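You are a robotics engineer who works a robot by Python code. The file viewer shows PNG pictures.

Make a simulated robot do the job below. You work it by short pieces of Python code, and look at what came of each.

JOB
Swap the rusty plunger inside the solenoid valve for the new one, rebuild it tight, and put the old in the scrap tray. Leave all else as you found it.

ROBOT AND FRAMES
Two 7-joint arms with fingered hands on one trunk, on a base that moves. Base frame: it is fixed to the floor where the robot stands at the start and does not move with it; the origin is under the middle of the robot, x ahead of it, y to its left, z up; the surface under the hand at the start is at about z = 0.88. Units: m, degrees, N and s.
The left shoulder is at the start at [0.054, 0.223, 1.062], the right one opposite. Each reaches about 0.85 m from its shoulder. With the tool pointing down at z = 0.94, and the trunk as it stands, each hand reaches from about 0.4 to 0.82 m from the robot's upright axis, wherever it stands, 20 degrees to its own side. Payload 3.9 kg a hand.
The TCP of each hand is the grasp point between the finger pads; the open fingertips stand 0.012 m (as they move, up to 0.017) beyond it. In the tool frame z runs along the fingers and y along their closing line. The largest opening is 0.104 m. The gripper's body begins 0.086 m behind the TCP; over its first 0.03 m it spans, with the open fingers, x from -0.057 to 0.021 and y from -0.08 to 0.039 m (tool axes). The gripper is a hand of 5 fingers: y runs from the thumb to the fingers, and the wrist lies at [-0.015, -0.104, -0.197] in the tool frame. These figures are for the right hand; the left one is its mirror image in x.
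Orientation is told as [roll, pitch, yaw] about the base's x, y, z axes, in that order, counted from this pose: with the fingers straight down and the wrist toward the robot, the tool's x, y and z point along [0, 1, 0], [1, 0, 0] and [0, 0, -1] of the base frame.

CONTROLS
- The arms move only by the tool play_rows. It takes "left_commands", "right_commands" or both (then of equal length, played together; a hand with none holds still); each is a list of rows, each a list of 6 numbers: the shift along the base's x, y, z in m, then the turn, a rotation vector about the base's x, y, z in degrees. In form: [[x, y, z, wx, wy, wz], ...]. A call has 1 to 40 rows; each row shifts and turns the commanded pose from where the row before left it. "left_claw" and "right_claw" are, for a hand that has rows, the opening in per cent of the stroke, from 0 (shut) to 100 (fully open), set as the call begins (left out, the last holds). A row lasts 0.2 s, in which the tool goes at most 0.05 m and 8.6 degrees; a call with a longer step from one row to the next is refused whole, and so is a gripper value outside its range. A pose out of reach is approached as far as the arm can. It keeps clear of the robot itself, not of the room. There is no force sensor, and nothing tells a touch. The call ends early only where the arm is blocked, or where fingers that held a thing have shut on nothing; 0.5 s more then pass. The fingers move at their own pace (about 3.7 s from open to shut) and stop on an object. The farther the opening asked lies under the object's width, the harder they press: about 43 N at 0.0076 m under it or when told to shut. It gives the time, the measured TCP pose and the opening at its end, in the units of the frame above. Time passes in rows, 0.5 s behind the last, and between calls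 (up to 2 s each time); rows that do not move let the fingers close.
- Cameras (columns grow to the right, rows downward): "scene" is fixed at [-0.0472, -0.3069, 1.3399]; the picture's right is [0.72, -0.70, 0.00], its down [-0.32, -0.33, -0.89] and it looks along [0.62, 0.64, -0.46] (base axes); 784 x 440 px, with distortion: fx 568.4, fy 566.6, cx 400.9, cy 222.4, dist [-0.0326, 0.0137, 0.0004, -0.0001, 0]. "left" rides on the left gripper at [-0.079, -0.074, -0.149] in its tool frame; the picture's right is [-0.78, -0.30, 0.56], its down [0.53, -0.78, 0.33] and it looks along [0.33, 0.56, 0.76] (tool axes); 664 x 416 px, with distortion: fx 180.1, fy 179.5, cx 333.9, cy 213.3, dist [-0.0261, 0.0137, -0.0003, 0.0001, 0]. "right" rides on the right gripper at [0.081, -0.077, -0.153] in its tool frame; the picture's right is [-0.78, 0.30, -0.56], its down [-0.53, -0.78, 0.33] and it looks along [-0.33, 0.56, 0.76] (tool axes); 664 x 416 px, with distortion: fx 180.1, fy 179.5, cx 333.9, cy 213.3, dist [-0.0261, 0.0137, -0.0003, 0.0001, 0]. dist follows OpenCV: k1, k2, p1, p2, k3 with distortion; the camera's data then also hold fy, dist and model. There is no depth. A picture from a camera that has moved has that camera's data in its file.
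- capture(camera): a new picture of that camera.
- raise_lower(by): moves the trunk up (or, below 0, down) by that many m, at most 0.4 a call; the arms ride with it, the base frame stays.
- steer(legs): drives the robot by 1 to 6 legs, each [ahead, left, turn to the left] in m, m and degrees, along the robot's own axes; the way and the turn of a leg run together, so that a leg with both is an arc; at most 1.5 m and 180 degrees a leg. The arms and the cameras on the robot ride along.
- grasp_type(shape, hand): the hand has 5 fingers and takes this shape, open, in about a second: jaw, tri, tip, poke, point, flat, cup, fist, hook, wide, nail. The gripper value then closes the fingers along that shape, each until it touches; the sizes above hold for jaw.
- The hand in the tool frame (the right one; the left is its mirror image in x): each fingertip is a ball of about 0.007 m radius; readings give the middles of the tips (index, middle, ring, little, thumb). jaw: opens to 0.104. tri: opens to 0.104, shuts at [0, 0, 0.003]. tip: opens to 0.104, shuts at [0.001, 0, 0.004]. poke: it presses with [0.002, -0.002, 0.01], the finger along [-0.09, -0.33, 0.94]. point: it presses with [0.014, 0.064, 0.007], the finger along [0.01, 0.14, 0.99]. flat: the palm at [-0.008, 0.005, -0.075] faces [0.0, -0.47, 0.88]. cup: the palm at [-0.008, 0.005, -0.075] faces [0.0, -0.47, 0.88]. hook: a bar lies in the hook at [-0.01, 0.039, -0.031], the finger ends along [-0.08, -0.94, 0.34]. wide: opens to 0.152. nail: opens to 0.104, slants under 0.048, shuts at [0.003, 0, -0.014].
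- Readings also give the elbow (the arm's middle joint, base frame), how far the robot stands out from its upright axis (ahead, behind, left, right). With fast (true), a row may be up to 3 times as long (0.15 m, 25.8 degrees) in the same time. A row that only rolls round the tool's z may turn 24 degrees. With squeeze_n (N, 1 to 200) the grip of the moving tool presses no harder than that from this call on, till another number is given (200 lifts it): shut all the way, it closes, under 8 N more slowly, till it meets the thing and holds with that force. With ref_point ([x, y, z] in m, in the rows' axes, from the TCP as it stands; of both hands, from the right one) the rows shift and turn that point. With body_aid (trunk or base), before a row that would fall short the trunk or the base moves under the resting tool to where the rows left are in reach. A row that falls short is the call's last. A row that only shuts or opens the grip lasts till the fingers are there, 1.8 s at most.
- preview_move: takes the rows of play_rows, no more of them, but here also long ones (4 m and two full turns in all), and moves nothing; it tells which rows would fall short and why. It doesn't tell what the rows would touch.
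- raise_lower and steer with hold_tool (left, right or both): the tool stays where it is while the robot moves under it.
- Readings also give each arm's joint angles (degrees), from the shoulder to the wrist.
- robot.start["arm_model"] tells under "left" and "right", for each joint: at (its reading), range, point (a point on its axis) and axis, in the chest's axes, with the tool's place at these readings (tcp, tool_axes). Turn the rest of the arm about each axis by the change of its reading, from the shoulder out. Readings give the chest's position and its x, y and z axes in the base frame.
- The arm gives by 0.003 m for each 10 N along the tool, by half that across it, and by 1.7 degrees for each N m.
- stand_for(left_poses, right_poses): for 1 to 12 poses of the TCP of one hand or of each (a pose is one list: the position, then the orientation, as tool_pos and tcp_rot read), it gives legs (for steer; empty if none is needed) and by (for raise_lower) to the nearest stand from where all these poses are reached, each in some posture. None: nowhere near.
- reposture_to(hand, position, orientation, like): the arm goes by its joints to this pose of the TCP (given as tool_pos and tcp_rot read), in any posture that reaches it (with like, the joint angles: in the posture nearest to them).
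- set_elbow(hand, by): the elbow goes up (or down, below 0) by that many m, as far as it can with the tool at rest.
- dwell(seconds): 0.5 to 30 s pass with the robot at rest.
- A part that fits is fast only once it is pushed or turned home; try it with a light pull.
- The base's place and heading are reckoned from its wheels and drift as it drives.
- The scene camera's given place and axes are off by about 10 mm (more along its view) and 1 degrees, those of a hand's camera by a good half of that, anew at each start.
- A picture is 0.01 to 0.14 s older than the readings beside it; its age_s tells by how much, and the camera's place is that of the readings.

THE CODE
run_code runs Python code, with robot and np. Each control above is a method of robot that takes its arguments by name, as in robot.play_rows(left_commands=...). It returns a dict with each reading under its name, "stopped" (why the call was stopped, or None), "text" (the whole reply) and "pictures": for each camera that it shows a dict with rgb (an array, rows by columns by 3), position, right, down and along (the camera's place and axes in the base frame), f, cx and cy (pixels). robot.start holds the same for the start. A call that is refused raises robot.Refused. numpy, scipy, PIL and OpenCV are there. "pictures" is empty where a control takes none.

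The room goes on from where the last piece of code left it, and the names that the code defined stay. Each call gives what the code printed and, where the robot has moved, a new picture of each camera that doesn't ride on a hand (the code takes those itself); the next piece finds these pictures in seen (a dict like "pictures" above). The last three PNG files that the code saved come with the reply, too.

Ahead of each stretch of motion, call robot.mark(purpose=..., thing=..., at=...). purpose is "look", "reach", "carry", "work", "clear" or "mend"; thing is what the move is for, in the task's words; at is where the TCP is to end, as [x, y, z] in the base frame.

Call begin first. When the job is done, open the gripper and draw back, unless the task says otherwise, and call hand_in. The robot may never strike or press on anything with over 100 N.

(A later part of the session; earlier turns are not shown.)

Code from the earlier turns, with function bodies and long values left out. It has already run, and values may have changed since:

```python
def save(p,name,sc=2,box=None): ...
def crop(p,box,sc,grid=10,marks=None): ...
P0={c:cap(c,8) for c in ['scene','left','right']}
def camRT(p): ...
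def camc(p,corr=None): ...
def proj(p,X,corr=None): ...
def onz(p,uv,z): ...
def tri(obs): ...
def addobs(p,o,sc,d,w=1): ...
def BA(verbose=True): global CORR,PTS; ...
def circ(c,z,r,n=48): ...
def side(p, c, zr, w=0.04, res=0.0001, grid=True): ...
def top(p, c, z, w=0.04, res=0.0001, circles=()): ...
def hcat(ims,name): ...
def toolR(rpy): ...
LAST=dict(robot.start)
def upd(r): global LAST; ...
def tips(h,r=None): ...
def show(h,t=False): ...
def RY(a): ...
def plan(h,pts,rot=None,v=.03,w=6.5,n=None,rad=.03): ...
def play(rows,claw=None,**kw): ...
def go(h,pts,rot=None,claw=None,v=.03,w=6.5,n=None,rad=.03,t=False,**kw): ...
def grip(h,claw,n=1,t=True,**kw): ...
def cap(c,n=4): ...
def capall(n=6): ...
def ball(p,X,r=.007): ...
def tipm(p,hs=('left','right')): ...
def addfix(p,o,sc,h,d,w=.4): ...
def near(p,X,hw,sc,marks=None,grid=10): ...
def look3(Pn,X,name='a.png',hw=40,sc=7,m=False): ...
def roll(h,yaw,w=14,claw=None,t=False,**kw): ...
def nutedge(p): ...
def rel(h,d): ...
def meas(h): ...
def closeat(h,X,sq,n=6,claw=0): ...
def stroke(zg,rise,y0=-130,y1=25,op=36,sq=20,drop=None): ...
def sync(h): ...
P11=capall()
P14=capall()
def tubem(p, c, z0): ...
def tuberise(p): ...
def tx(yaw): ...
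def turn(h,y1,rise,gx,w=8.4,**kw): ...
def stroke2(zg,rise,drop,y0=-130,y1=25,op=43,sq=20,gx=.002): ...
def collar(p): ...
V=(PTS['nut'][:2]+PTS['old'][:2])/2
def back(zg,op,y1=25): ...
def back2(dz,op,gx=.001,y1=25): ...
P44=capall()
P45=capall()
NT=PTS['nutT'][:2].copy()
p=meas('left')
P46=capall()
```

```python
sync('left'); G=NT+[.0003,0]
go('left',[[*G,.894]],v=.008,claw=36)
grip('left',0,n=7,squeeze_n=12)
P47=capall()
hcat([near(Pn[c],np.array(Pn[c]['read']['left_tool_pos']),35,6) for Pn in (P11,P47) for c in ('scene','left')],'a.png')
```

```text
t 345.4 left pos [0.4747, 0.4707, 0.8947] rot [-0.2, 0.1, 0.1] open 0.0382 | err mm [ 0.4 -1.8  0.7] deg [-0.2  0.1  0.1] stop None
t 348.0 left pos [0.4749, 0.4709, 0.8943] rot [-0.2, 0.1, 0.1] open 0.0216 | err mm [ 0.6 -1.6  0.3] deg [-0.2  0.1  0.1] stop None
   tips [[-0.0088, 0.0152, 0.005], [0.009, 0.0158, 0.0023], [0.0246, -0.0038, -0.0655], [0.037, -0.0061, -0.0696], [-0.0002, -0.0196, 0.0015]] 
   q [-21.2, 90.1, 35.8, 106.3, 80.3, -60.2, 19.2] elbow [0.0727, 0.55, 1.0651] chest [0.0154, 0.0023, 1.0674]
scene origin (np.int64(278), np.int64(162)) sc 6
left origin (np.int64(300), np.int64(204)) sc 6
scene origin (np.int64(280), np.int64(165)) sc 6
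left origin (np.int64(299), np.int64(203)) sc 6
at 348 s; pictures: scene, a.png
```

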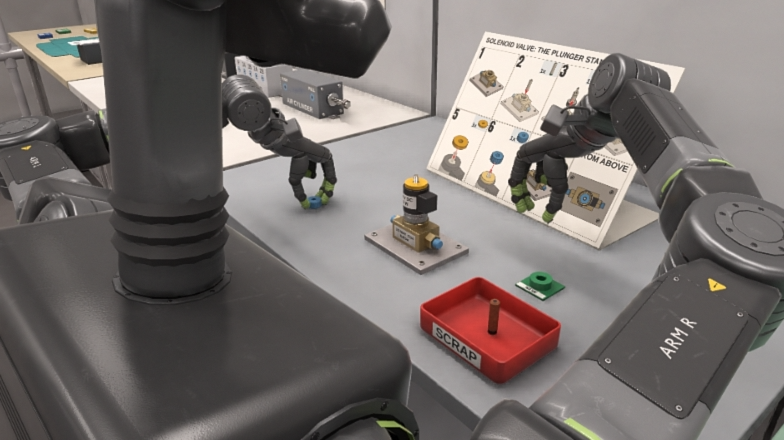

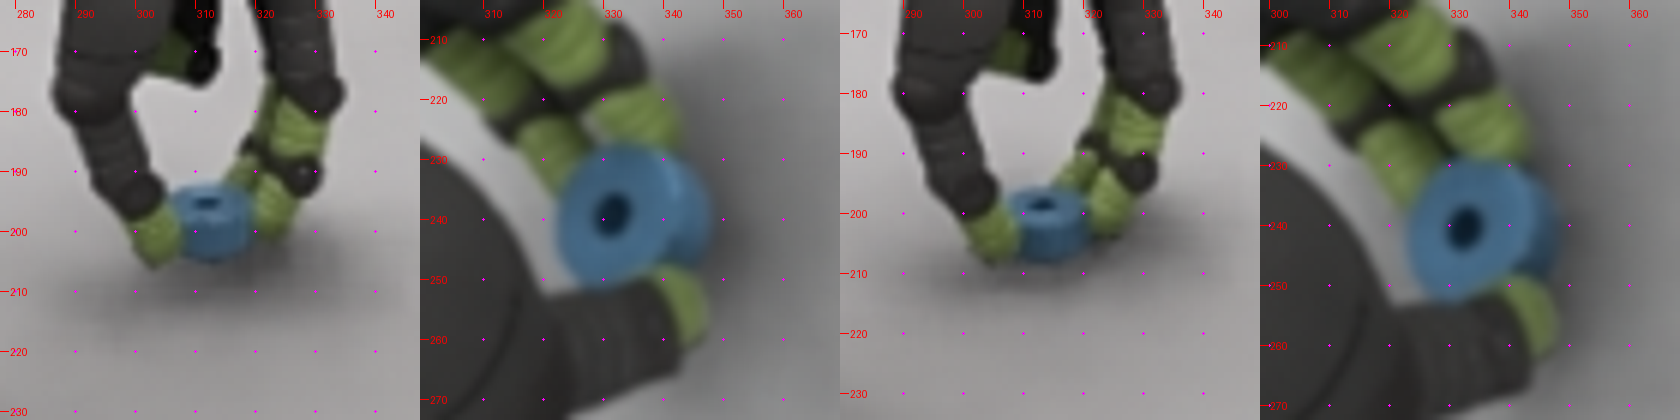

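```python
sync('left'); p=meas('left')
robot.mark(purpose='carry',thing='blue nut onto the stud',at=[*V,1.01])
go('left',[[p[0],p[1],.96],[V[0]-.01,V[1]+.09,1.05],[*V,1.05],[*V,1.0205]],rot=10,v=.025,rad=.025,t=True)
P48=capall()
hcat([side(P48[c],V,(.98,1.045),.03) for c in P48],'c.png')
```

```text
t 351.7 left pos [0.5017, 0.2445, 1.0196] rot [-0.4, -0.1, 10.2] open 0.0222 | err mm [-1.8  0.6 -0.9] deg [-0.4 -0.2  0.2] stop None
   tips [[-0.0088, 0.0152, 0.005], [0.0082, 0.0178, 0.0032], [0.0246, -0.0038, -0.0655], [0.037, -0.0061, -0.0696], [-0.0002, -0.0196, 0.0015]] 
   q [-23.6, 131.2, 48.2, 114.4, 89.3, -66.2, 69.6] elbow [0.186, 0.4605, 1.2451] chest [0.0169, 0.0005, 1.0673]
at 352 s; pictures: scene, c.png
```

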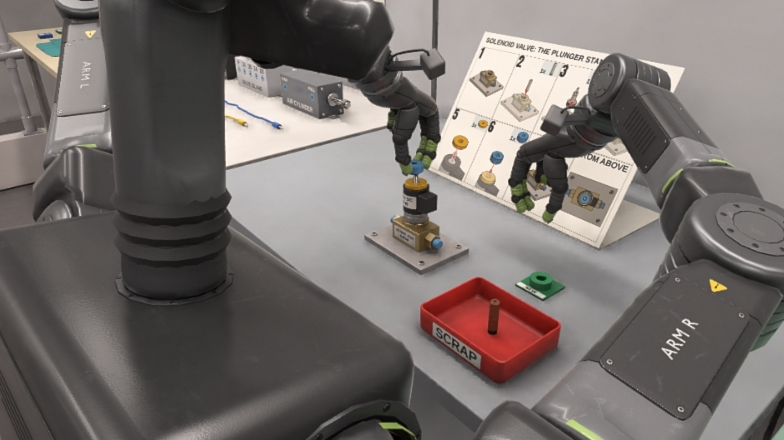

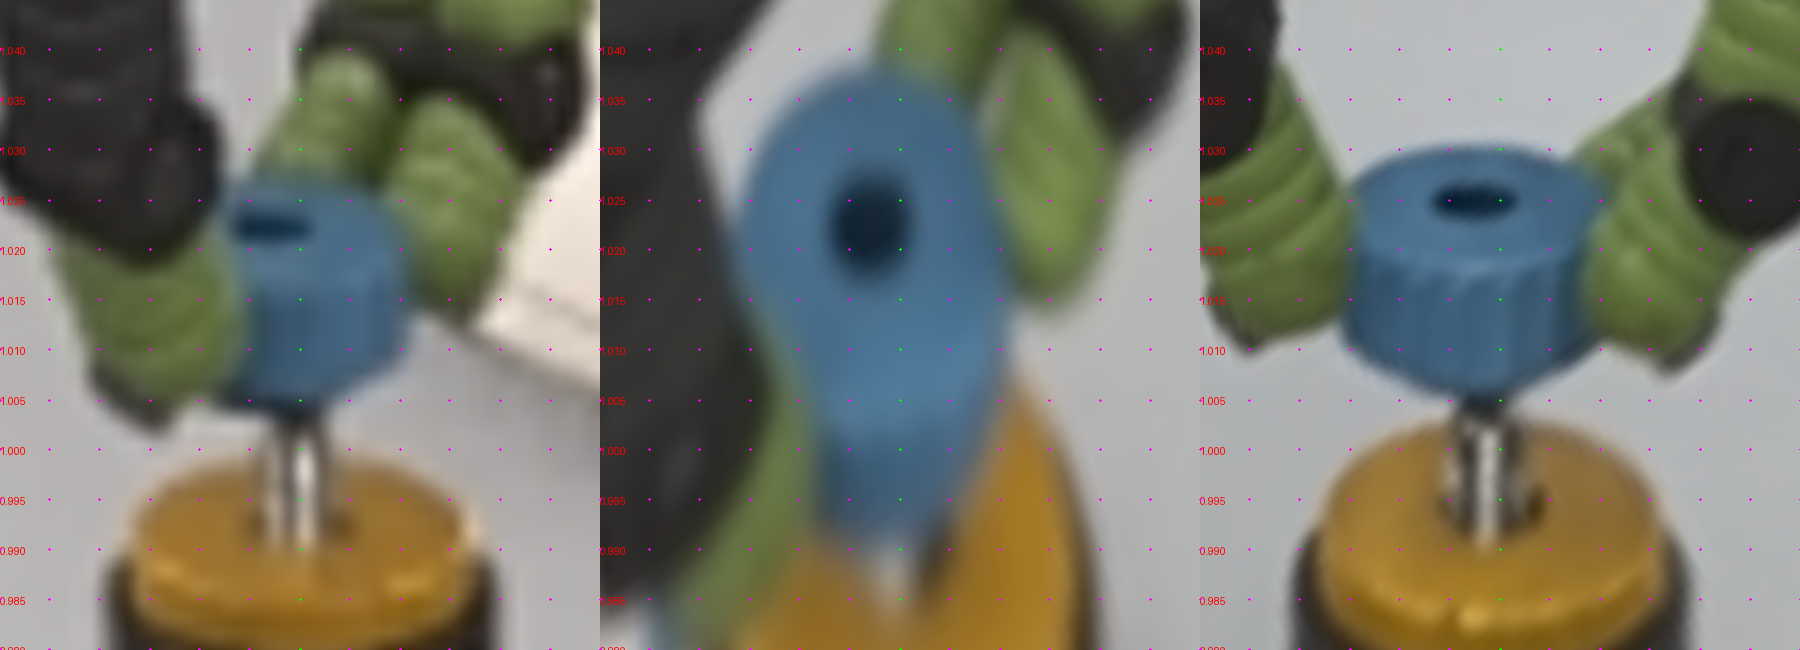

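```python
sync('left')
go('left',[rel('left',[.00125,-.0028,-.003])],v=.003)
P49=capall()
hcat([side(P49[c],V,(.98,1.045),.03) for c in P49],'c.png')
```

```text
t 352.5 left pos [0.5029, 0.242, 1.0183] rot [-0.3, -0.1, 10.1] open 0.0212 | err mm [-0.   0.3  1.7] deg [-0.3 -0.2  0.1] stop None
at 352 s; pictures: scene, c.png
```

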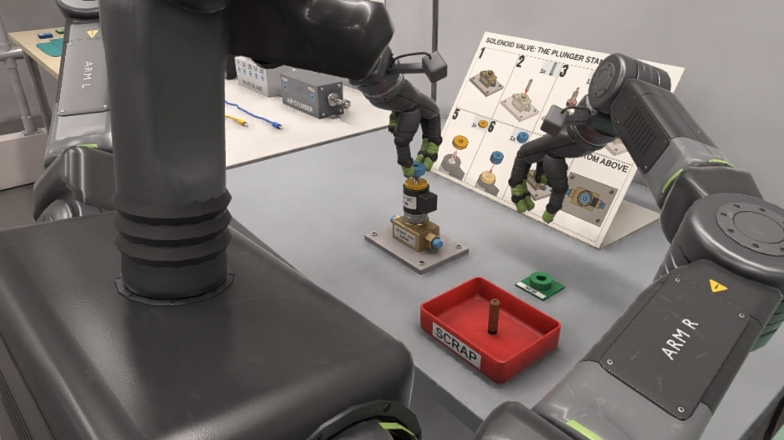

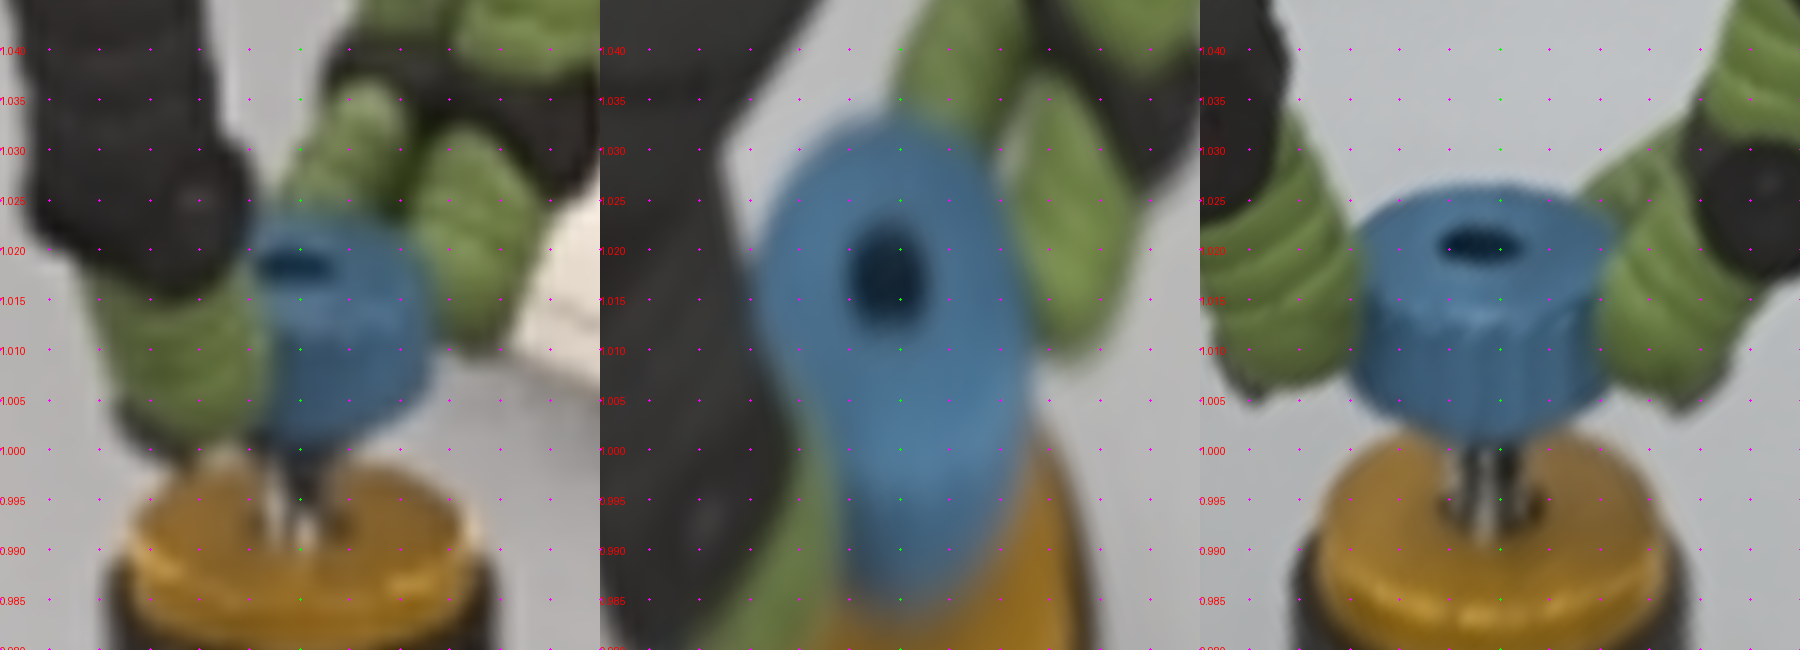

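```python
sync('left')
play({'left':[[.0005,0,-.001,0,0,0],[0,0,-.002,0,0,0],[0,0,-.0025,0,0,0],[0,0,-.002,0,0,0],[0,0,-.001,0,0,0]]}); show('left',True)
P50=capall(); print(nutedge(P50['scene']))
hcat([side(P50[c],V,(.98,1.045),.03) for c in P50],'c.png')
```

```text
t 353.9 left pos [0.5054, 0.2421, 1.0094] rot [-0.2, 0.0, 10.5] open 0.0212 | err mm [ 2.   0.1 -0.4] deg [-0.2 -0.   0.5] stop None
   tips [[-0.0088, 0.0152, 0.005], [0.0076, 0.0163, 0.0032], [0.0246, -0.0038, -0.0655], [0.037, -0.0061, -0.0696], [-0.0015, -0.0186, 0.0028]] 
   q [-26.0, 131.3, 48.9, 114.9, 87.2, -66.3, 71.5] elbow [0.1948, 0.4605, 1.2426] chest [0.0153, 0.0012, 1.0678]
3.4252439619963755
at 354 s; pictures: scene, c.png
```

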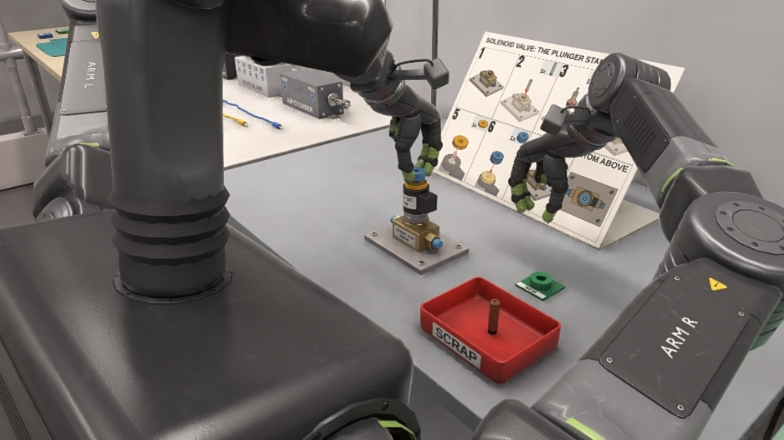

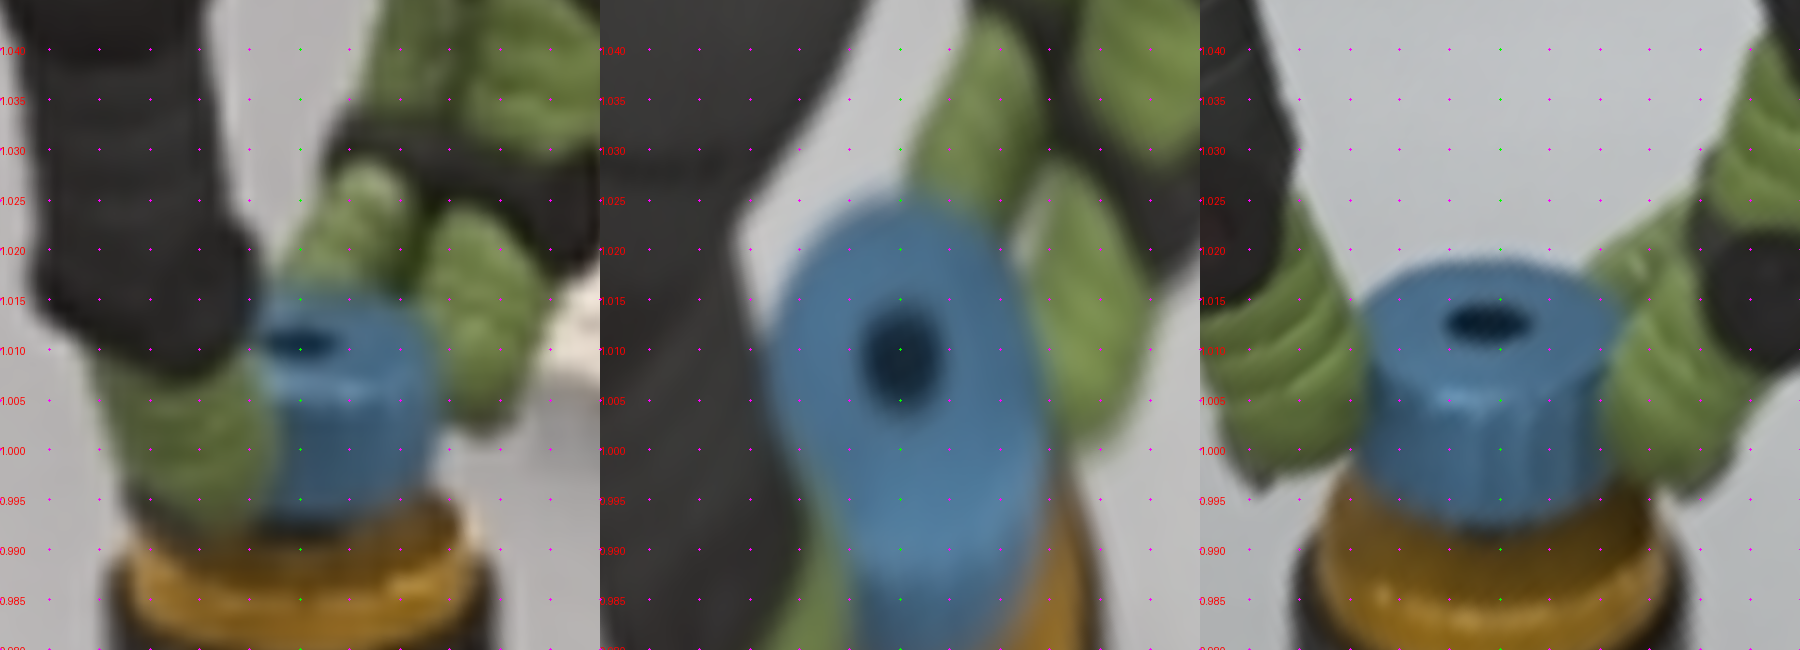

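```python
sync('left')
robot.mark(purpose='work',thing='screw the blue nut tight',at=[*V,1.005])
turn('left',-130,-.0012,.0018,w=7.5); nt=140
back2(.001,36,gx=.0018)
N=[(nt,capall())]; print('TOTAL',nt,nutedge(N[-1][1]['scene']))
closeat('left',np.r_[V,1.0088-nt/360*.00125]-.001*tx(25),16,n=6)
turn('left',-130,-.001,.001); nt+=155
back2(.0005,36)
N.append((nt,capall())); print('TOTAL',nt,nutedge(N[-1][1]['scene']))
hcat([side(Pn['scene'],V,(.96,1.03),.03) for Pn in (N[0][1],N[1][1],P0)],'c.png')
```

```text
t 358.6 left pos [0.5024, 0.2432, 1.0094] rot [0.4, -0.4, -129.8] open 0.0203 | err mm [-1.3 -1.8  1.2] deg [-0.6 -0.1  0.2] stop None
   tips [[-0.0084, 0.0147, 0.0045], [0.0088, 0.0173, 0.0041], [0.0246, -0.0038, -0.0655], [0.037, -0.0061, -0.0696], [0.0003, -0.0192, 0.0022]] 
   q [-57.8, 139.8, 75.2, 65.6, 143.1, -105.3, -97.9] elbow [0.2978, 0.4184, 1.1624] chest [0.0171, 0.0012, 1.0672]
t 360.4 left pos [0.5044, 0.243, 1.0076] rot [0.2, -0.1, -129.8] open 0.0377 | err mm [-0.7 -0.9 -1.6] deg [-0.2 -0.1  0.2] stop None
t 363.3 left pos [0.5036, 0.2444, 1.0081] rot [-0.1, 0.1, 25.6] open 0.0381 | err mm [-1.5  0.5 -1.1] deg [-0.1  0.   0.6] stop None
TOTAL 140 3.2767294125474566
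t 365.0 left pos [0.5039, 0.2421, 1.0071] rot [-0.2, 0.0, 25.5] open 0.0191 | err mm [ 0.  -0.9 -1.2] deg [-0.2 -0.1  0.5] stop None
t 369.6 left pos [0.5039, 0.2426, 1.0069] rot [0.1, -0.2, -129.8] open 0.0199 | err mm [ 1.2 -1.9 -0.4] deg [-0.2  0.1  0.2] stop None
   tips [[-0.0089, 0.0157, 0.0048], [0.0087, 0.0159, 0.0035], [0.0255, -0.0045, -0.0666], [0.0367, -0.0061, -0.0698], [-0.0007, -0.0195, 0.0033]] 
   q [-57.7, 140.1, 74.4, 65.6, 143.3, -105.0, -98.2] elbow [0.2965, 0.4156, 1.162] chest [0.017, 0.0007, 1.0686]
t 371.3 left pos [0.5041, 0.2425, 1.0066] rot [0.0, 0.0, -129.6] open 0.037 | err mm [ 0.6 -1.4 -1.2] deg [-0.   0.   0.4] stop None
t 374.2 left pos [0.5039, 0.242, 1.0066] rot [-0.2, -0.2, 25.6] open 0.037 | err mm [ 0.4 -1.9 -1.2] deg [-0.1 -0.3  0.6] stop None
TOTAL 295 2.5635561692402464
at 374 s; pictures: scene, c.png
```

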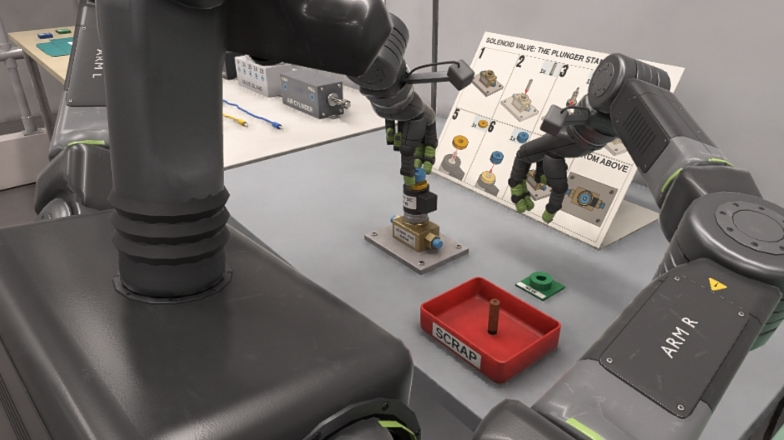

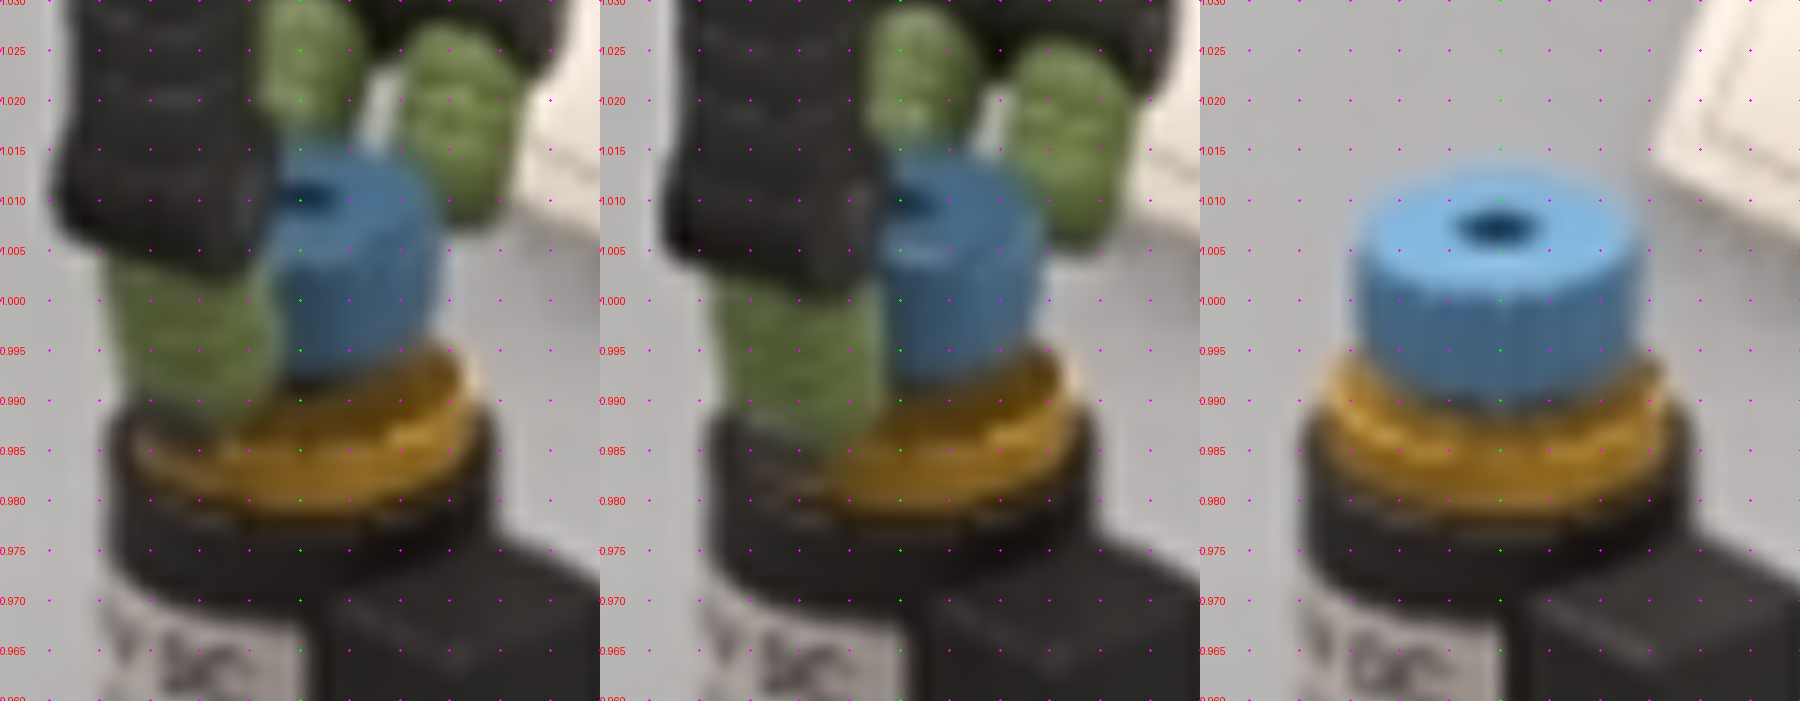

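```python
for i in range(4):
    closeat('left',np.r_[V,1.0092-nt/360*.00125]-.001*tx(25),18,n=6)
    turn('left',-130,-.0008,.001); nt+=155
    th=LAST['left_fingertips'][4][0]
    back2(.0004,36)
    N.append((nt,capall())); e=nutedge(N[-1][1]['scene']); print('TOTAL',nt,e)
    if e<.3 or abs(th)>.004: break
hcat([side(Pn['scene'],V,(.96,1.03),.03) for Pn in (N[-2][1],N[-1][1],P0)],'c.png')
```

```text
t 376.0 left pos [0.506, 0.2437, 1.0081] rot [-0.3, -0.3, 25.4] open 0.0169 | err mm [ 2.1  0.7 -0.1] deg [-0.1 -0.4  0.4] stop None
t 380.5 left pos [0.5036, 0.2424, 1.0081] rot [0.4, -0.6, -129.6] open 0.0166 | err mm [ 0.9 -2.1  0.7] deg [-0.7  0.1  0.4] stop None
   tips [[-0.0095, 0.015, 0.0042], [0.0102, 0.0145, 0.0056], [0.0251, -0.0042, -0.0661], [0.0376, -0.0054, -0.0702], [0.0011, -0.0189, 0.0033]] 
   q [-57.4, 139.9, 73.8, 65.5, 144.1, -104.8, -98.5] elbow [0.2964, 0.4206, 1.1644] chest [0.0182, 0.0018, 1.0682]
t 382.4 left pos [0.5048, 0.2437, 1.0088] rot [-0.1, -0.2, -129.7] open 0.0386 | err mm [ 1.3 -0.2  1. ] deg [-0.1  0.2  0.3] stop None
t 385.3 left pos [0.5045, 0.2447, 1.0082] rot [-0.4, -0.1, 25.4] open 0.0386 | err mm [1.  0.8 0.4] deg [-0.3 -0.3  0.4] stop None
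TOTAL 450 2.1456213709024268
t 387.0 left pos [0.503, 0.2437, 1.0091] rot [-0.1, -0.1, 25.2] open 0.0194 | err mm [-0.9  0.7  1.5] deg [-0.  -0.1  0.2] stop None
t 391.6 left pos [0.5033, 0.2432, 1.009] rot [0.3, -0.3, -129.6] open 0.0176 | err mm [ 0.6 -1.3  2.2] deg [-0.4 -0.   0.4] stop None
   tips [[-0.0101, 0.0146, 0.0045], [0.0086, 0.0159, 0.004], [0.0253, -0.0049, -0.0651], [0.0373, -0.0061, -0.0704], [0.0002, -0.0192, 0.0031]] 
   q [-57.2, 140.0, 73.6, 65.7, 143.9, -104.6, -98.4] elbow [0.2979, 0.4198, 1.1644] chest [0.0178, 0.0007, 1.0685]
t 393.3 left pos [0.5025, 0.2444, 1.0074] rot [-0.2, -0.1, -129.4] open 0.037 | err mm [-1.   0.5  0.2] deg [0.1 0.2 0.6] stop None
t 396.2 left pos [0.5025, 0.2445, 1.0078] rot [-0.2, -0.1, 25.4] open 0.0366 | err mm [-1.   0.6  0.6] deg [-0.1 -0.2  0.4] stop None
TOTAL 605 1.690179615681518
t 397.9 left pos [0.5041, 0.2415, 1.0077] rot [-0.3, 0.0, 25.1] open 0.0186 | err mm [ 0.2 -1.5  0.6] deg [-0.3 -0.1  0.1] stop None
t 402.5 left pos [0.5028, 0.2445, 1.0076] rot [-0.5, -0.4, -129.7] open 0.0188 | err mm [ 0.1 -0.   1.3] deg [0.  0.6 0.3] stop None
   tips [[-0.0093, 0.0146, 0.0044], [0.0088, 0.0172, 0.0039], [0.0239, -0.0045, -0.0657], [0.0369, -0.0046, -0.0698], [0.0018, -0.018, 0.0021]] 
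   q [-57.2, 140.5, 73.3, 64.9, 144.0, -105.5, -98.5] elbow [0.2991, 0.4168, 1.1619] chest [0.0167, 0.0026, 1.0683]
t 404.5 left pos [0.5047, 0.2422, 1.0083] rot [-0.4, -0.2, -129.9] open 0.0385 | err mm [ 1.2 -1.7  1.6] deg [0.1 0.4 0.1] stop None
t 407.3 left pos [0.5068, 0.2436, 1.0078] rot [-0.2, -0.1, 25.4] open 0.0385 | err mm [ 3.3 -0.3  1.1] deg [-0.1 -0.2  0.4] stop None
TOTAL 760 1.2003477719682452
t 409.1 left pos [0.502, 0.2431, 1.0073] rot [-0.3, -0.1, 25.5] open 0.0188 | err mm [-1.9  0.1  0.7] deg [-0.2 -0.2  0.5] stop None
t 413.8 left pos [0.5023, 0.2431, 1.0072] rot [0.1, 0.0, -129.6] open 0.0178 | err mm [-0.4 -1.4  1.4] deg [-0.1 -0.1  0.4] stop None
   tips [[-0.009, 0.015, 0.0039], [0.0091, 0.0164, 0.0037], [0.0251, -0.0043, -0.0664], [0.0365, -0.0052, -0.0693], [-0.0001, -0.019, 0.0024]] 
   q [-56.8, 139.9, 73.1, 66.3, 143.9, -104.3, -98.3] elbow [0.2951, 0.4185, 1.1649] chest [0.0185, 0.0008, 1.067]
t 415.6 left pos [0.5013, 0.2443, 1.0084] rot [-0.1, -0.1, -129.8] open 0.0367 | err mm [-2.2  0.4  2.2] deg [-0.   0.1  0.2] stop None
t 418.5 left pos [0.5014, 0.2444, 1.008] rot [-0.3, -0.1, 25.1] open 0.0367 | err mm [-2.1  0.5  1.8] deg [-0.2 -0.2  0.1] stop None
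TOTAL 915 0.942009946031567
at 419 s; pictures: scene, c.png
```

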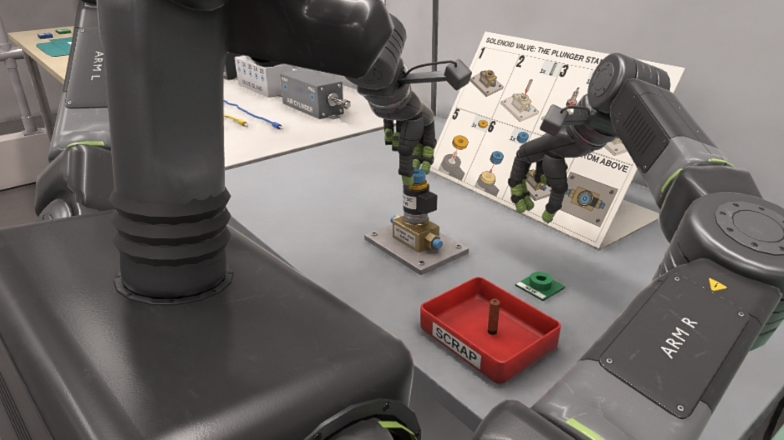

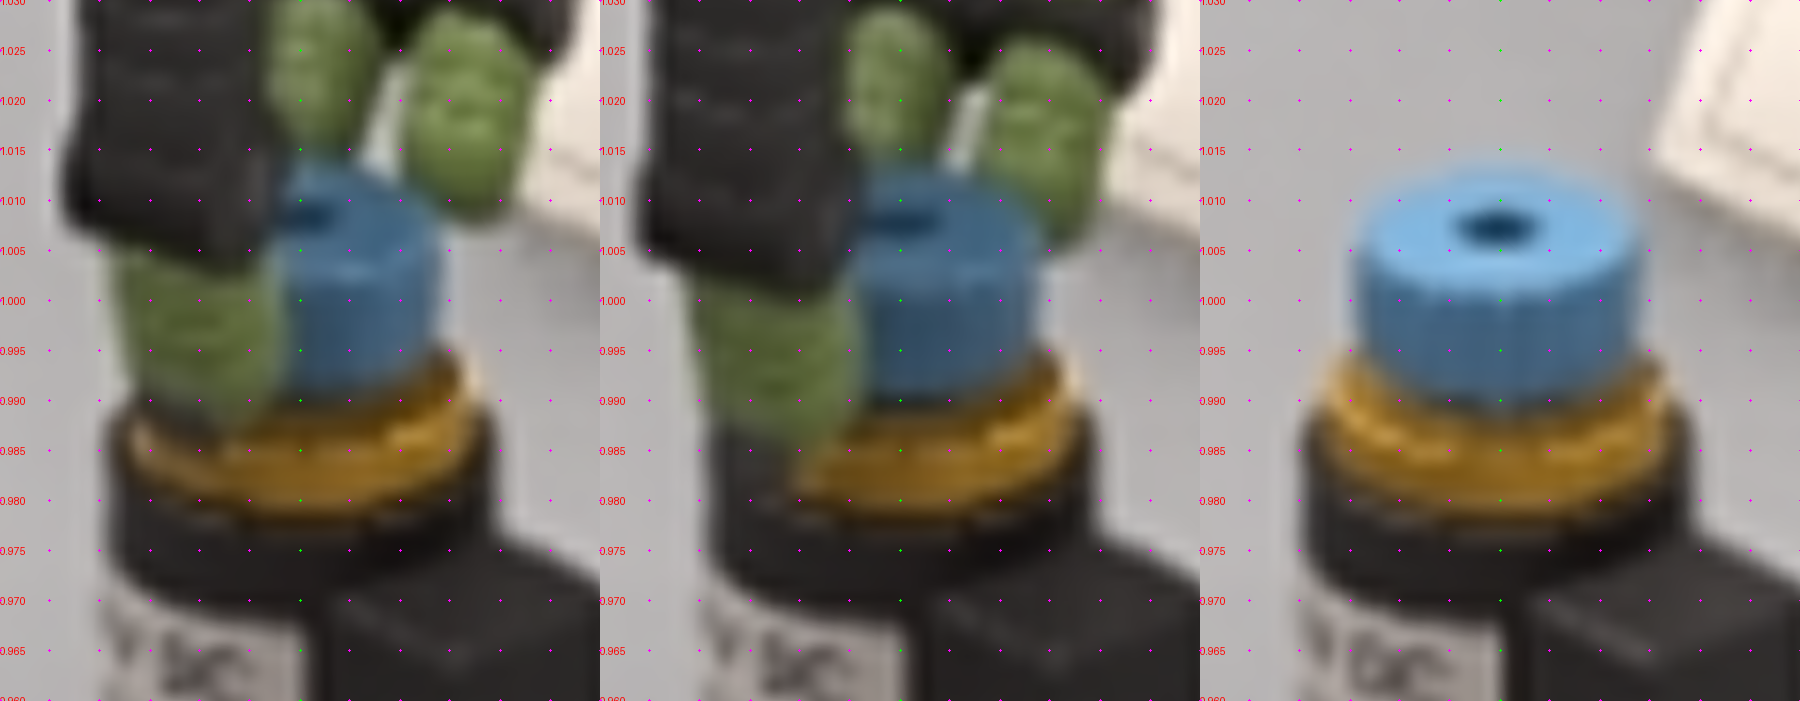

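```python
closeat('left',np.r_[V,1.0058]-.001*tx(25),25,n=7)
turn('left',-130,-.0006,.001,w=7.5); nt+=155
Pe=capall(); look3(Pe,[*V,1.0])
```

```text
t 420.4 left pos [0.5043, 0.2412, 1.0043] rot [-0.1, 0.0, 25.0] open 0.017 | err mm [ 0.4 -1.8 -1.5] deg [-0.1 -0.  -0. ] stop None
t 425.4 left pos [0.5042, 0.244, 1.0042] rot [-0.1, -0.4, -129.7] open 0.0167 | err mm [ 1.5 -0.5 -1. ] deg [-0.2  0.3  0.3] stop None
   tips [[-0.009, 0.0156, 0.0043], [0.0095, 0.0162, 0.0042], [0.025, -0.0034, -0.0655], [0.0376, -0.0052, -0.0706], [-0.0008, -0.0176, 0.0025]] 
   q [-57.2, 140.1, 73.2, 65.8, 144.0, -104.6, -98.4] elbow [0.2979, 0.4237, 1.1628] chest [0.0186, 0.0026, 1.0662]
scene origin (np.int64(376), np.int64(137)) sc 7
left origin (np.int64(295), np.int64(201)) sc 7
right origin (np.int64(260), np.int64(42)) sc 7
at 425 s; pictures: scene, a.png
```

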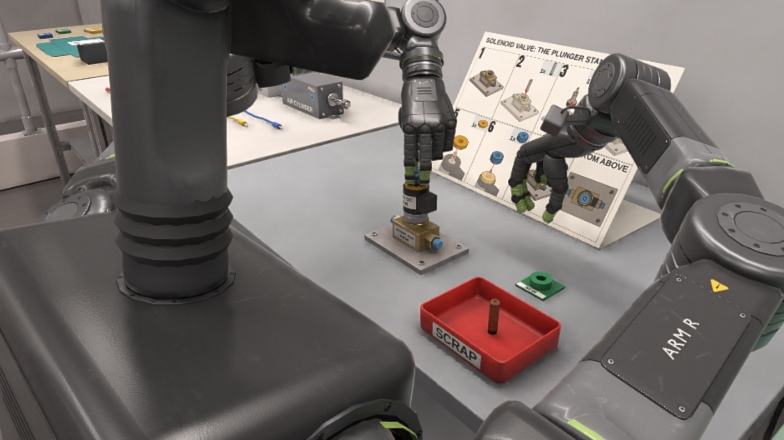

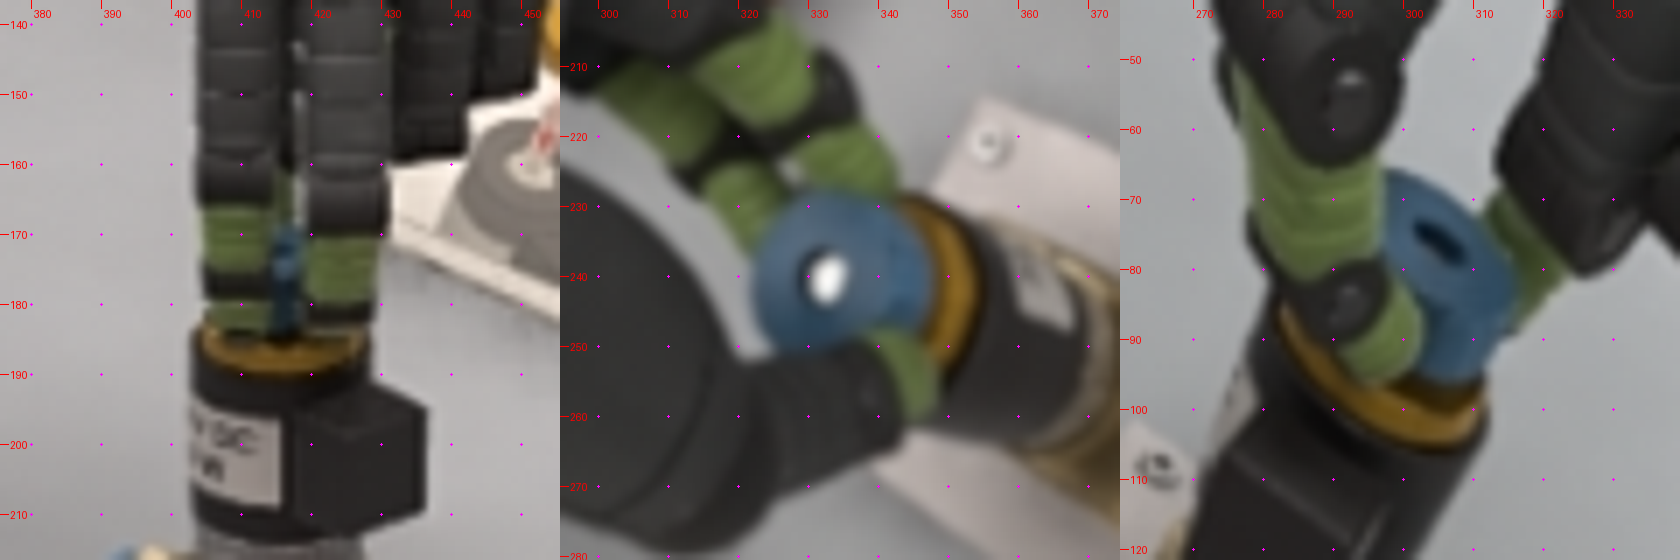

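```python
back2(.001,36,y1=0)
N.append((nt,capall())); print(nutedge(N[-1][1]['scene']))
closeat('left',np.r_[V,1.0052]-.001*tx(0),35,n=8); show('left',True)
F2=[capall()]
turn('left',-28,-.0002,.001,w=4); F2.append(capall())
hcat([side(Pn[c],V,(.975,1.025),.022) for Pn in F2 for c in ('scene','right')],'c.png')
```

```text
t 427.3 left pos [0.5027, 0.2429, 1.0057] rot [-0.2, -0.4, -129.7] open 0.0373 | err mm [-0.8 -1.  -0.5] deg [-0.2  0.4  0.3] stop None
t 430.0 left pos [0.5034, 0.2434, 1.0061] rot [-0.2, -0.1, 0.1] open 0.0373 | err mm [-0.1 -0.5 -0.1] deg [-0.2 -0.1  0.1] stop None
0.28937008033599343
t 431.8 left pos [0.504, 0.2416, 1.0058] rot [-0.2, -0.1, 0.0] open 0.0167 | err mm [ 0.5 -1.3  0.6] deg [-0.2 -0.1 -0. ] stop None
t 431.8 left pos [0.504, 0.2416, 1.0058] rot [-0.2, -0.1, 0.0] open 0.0167 | err mm [ 0.5 -1.3  0.6] deg [-0.2 -0.1 -0. ] stop None
   tips [[-0.0091, 0.0152, 0.004], [0.0073, 0.0144, 0.0041], [0.0242, -0.0072, -0.0631], [0.0366, -0.0072, -0.0682], [-0.0007, -0.0189, 0.0027]] 
   q [-24.6, 128.8, 46.3, 114.9, 89.7, -59.5, 59.2] elbow [0.1857, 0.4682, 1.2349] chest [0.0173, 0.0014, 1.0674]
t 434.0 left pos [0.5034, 0.2422, 1.006] rot [0.0, -0.1, -27.6] open 0.0122 | err mm [ 0.4 -0.8  1. ] deg [-0.  -0.1  0.4] stop None
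   tips [[-0.0159, 0.01, 0.0016], [0.0109, 0.0138, 0.0045], [0.0248, -0.004, -0.066], [0.0372, -0.0051, -0.0695], [-0.0035, -0.0175, 0.0022]] 
   q [-29.6, 122.1, 51.1, 109.7, 104.5, -53.3, 18.7] elbow [0.1797, 0.4922, 1.2038] chest [0.0164, 0.0022, 1.0682]
at 434 s; pictures: scene, c.png
```

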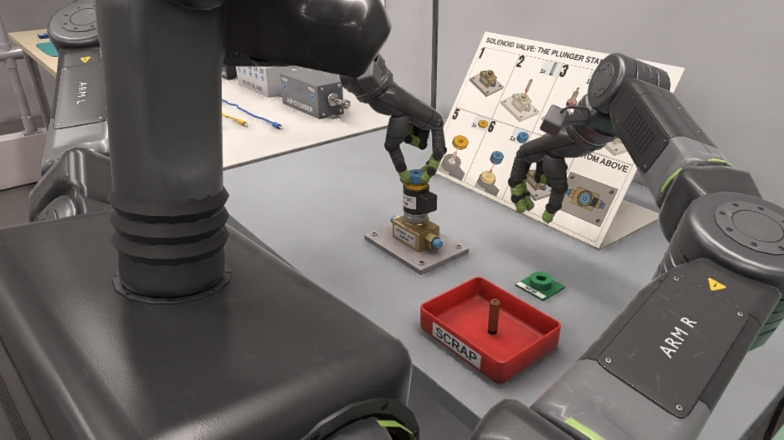

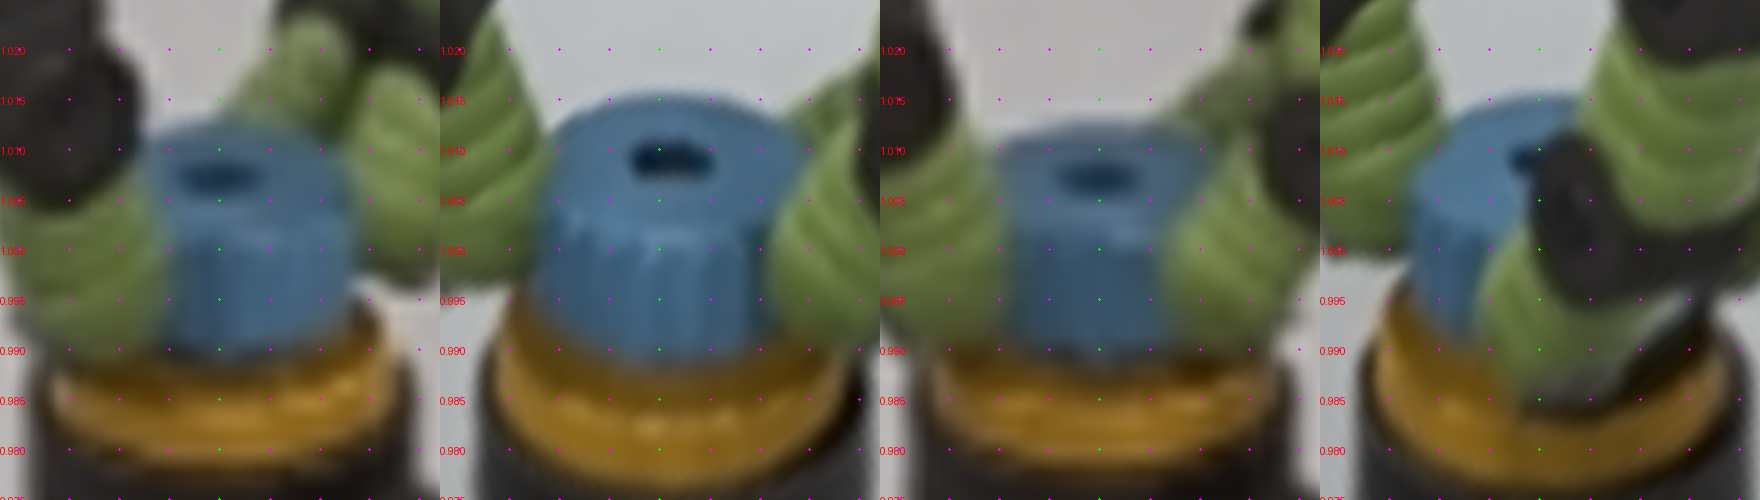

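```python
turn('left',-38,0,.001,w=3); F2.append(capall())
hcat([side(Pn[c],V,(.975,1.025),.022) for Pn in F2[1:] for c in ('scene','right')],'c.png')
hcat([near(Pn['left'],[*V,1.0],35,7) for Pn in F2],'a.png')
```

```text
t 435.7 left pos [0.5031, 0.2426, 1.0045] rot [-0.2, -0.1, -37.9] open 0.0129 | err mm [ 0.2 -0.5 -0.5] deg [-0.2  0.   0.1] stop None
   tips [[-0.0132, 0.0114, 0.0033], [0.0106, 0.0152, 0.0041], [0.0248, -0.004, -0.066], [0.0372, -0.0051, -0.0695], [-0.0018, -0.0163, 0.0016]] 
   q [-33.0, 120.9, 54.3, 106.2, 112.5, -54.0, 2.3] elbow [0.1866, 0.499, 1.1906] chest [0.016, 0.0018, 1.0682]
left origin (np.int64(300), np.int64(205)) sc 7
left origin (np.int64(300), np.int64(205)) sc 7
left origin (np.int64(299), np.int64(205)) sc 7
at 436 s; pictures: scene, c.png, a.png
```

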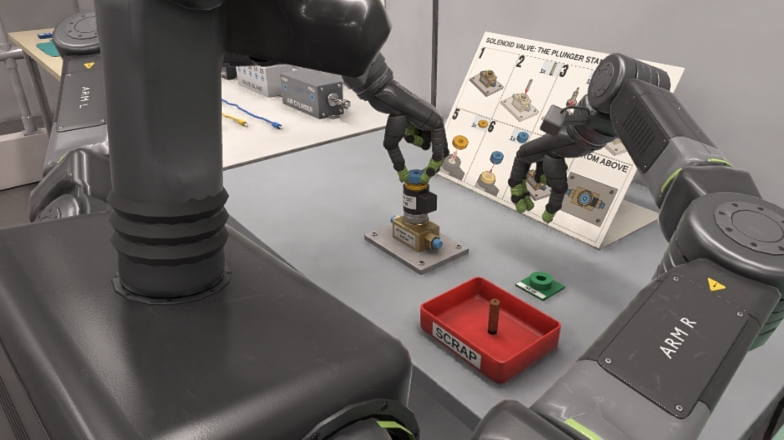

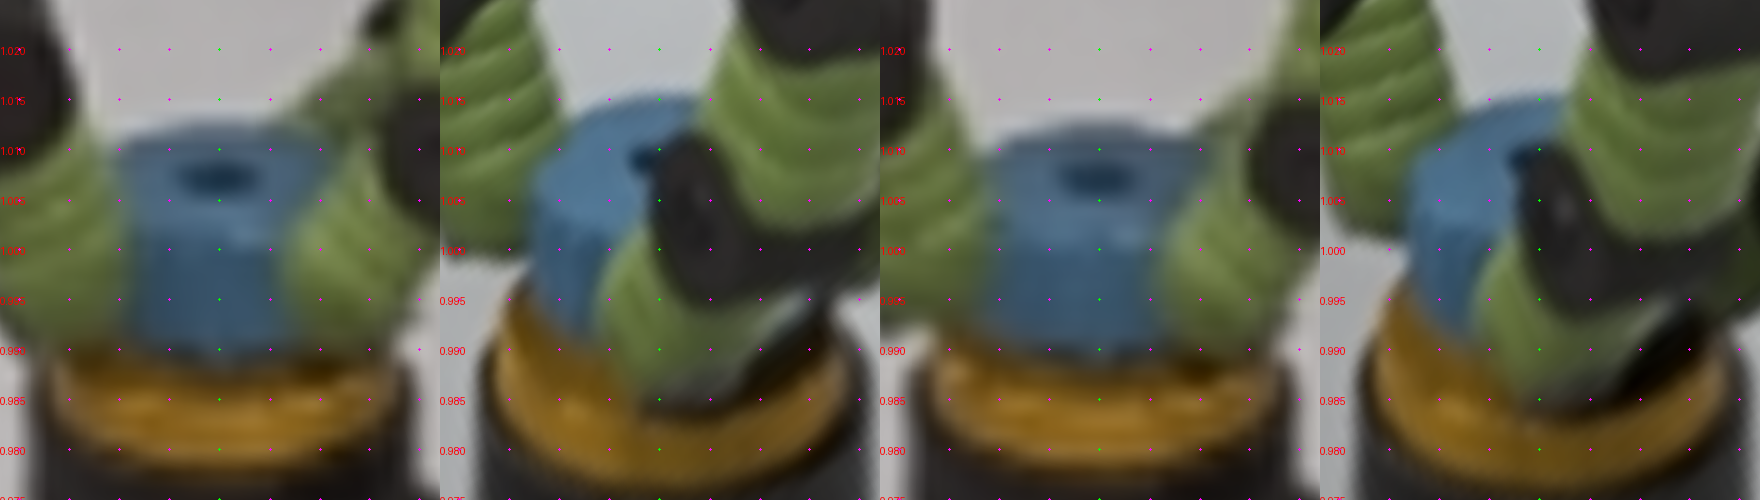

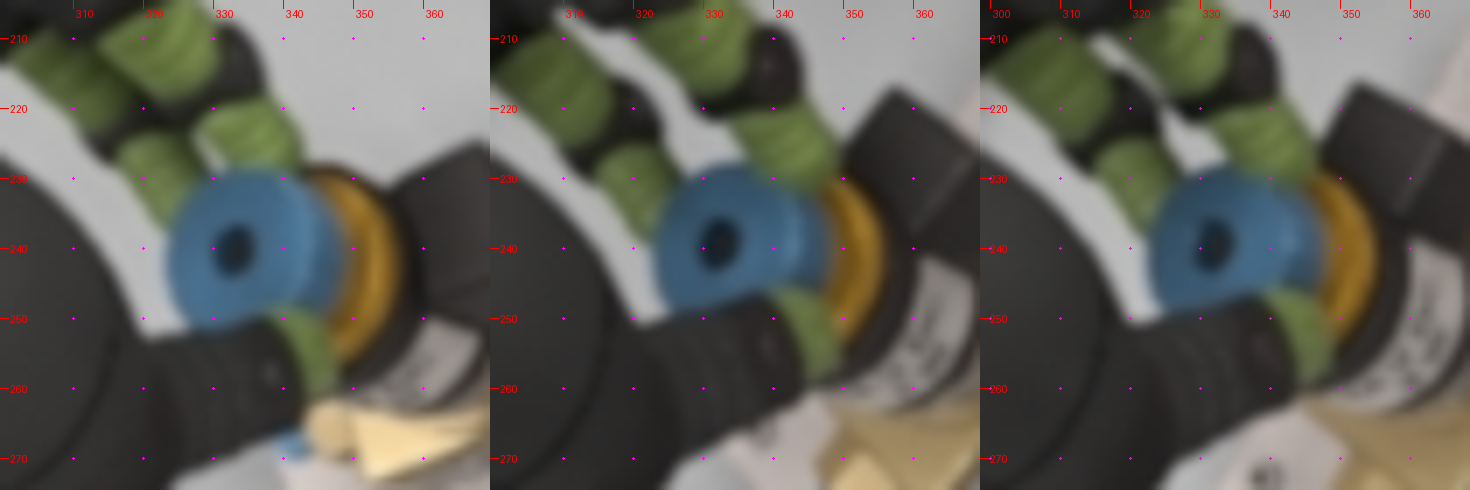

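```python
def enh(p,box,sc,lo=60,hi=170,ch=2):
    g=p['rgb'][...,ch].astype(float); g=np.clip((g-lo)/(hi-lo),0,1)*255
    return crop({'rgb':np.dstack([g]*3).astype(np.uint8)},box,sc,grid=5)
hcat([enh(Pn['right'],(283,62,318,100),14) for Pn in [N[-1][1]]+F2],'a.png')
hcat([enh(Pn['scene'],(402,165,430,190),16) for Pn in [N[-1][1]]+F2],'b.png')
```

```text
at 436 s; pictures: a.png, b.png
```

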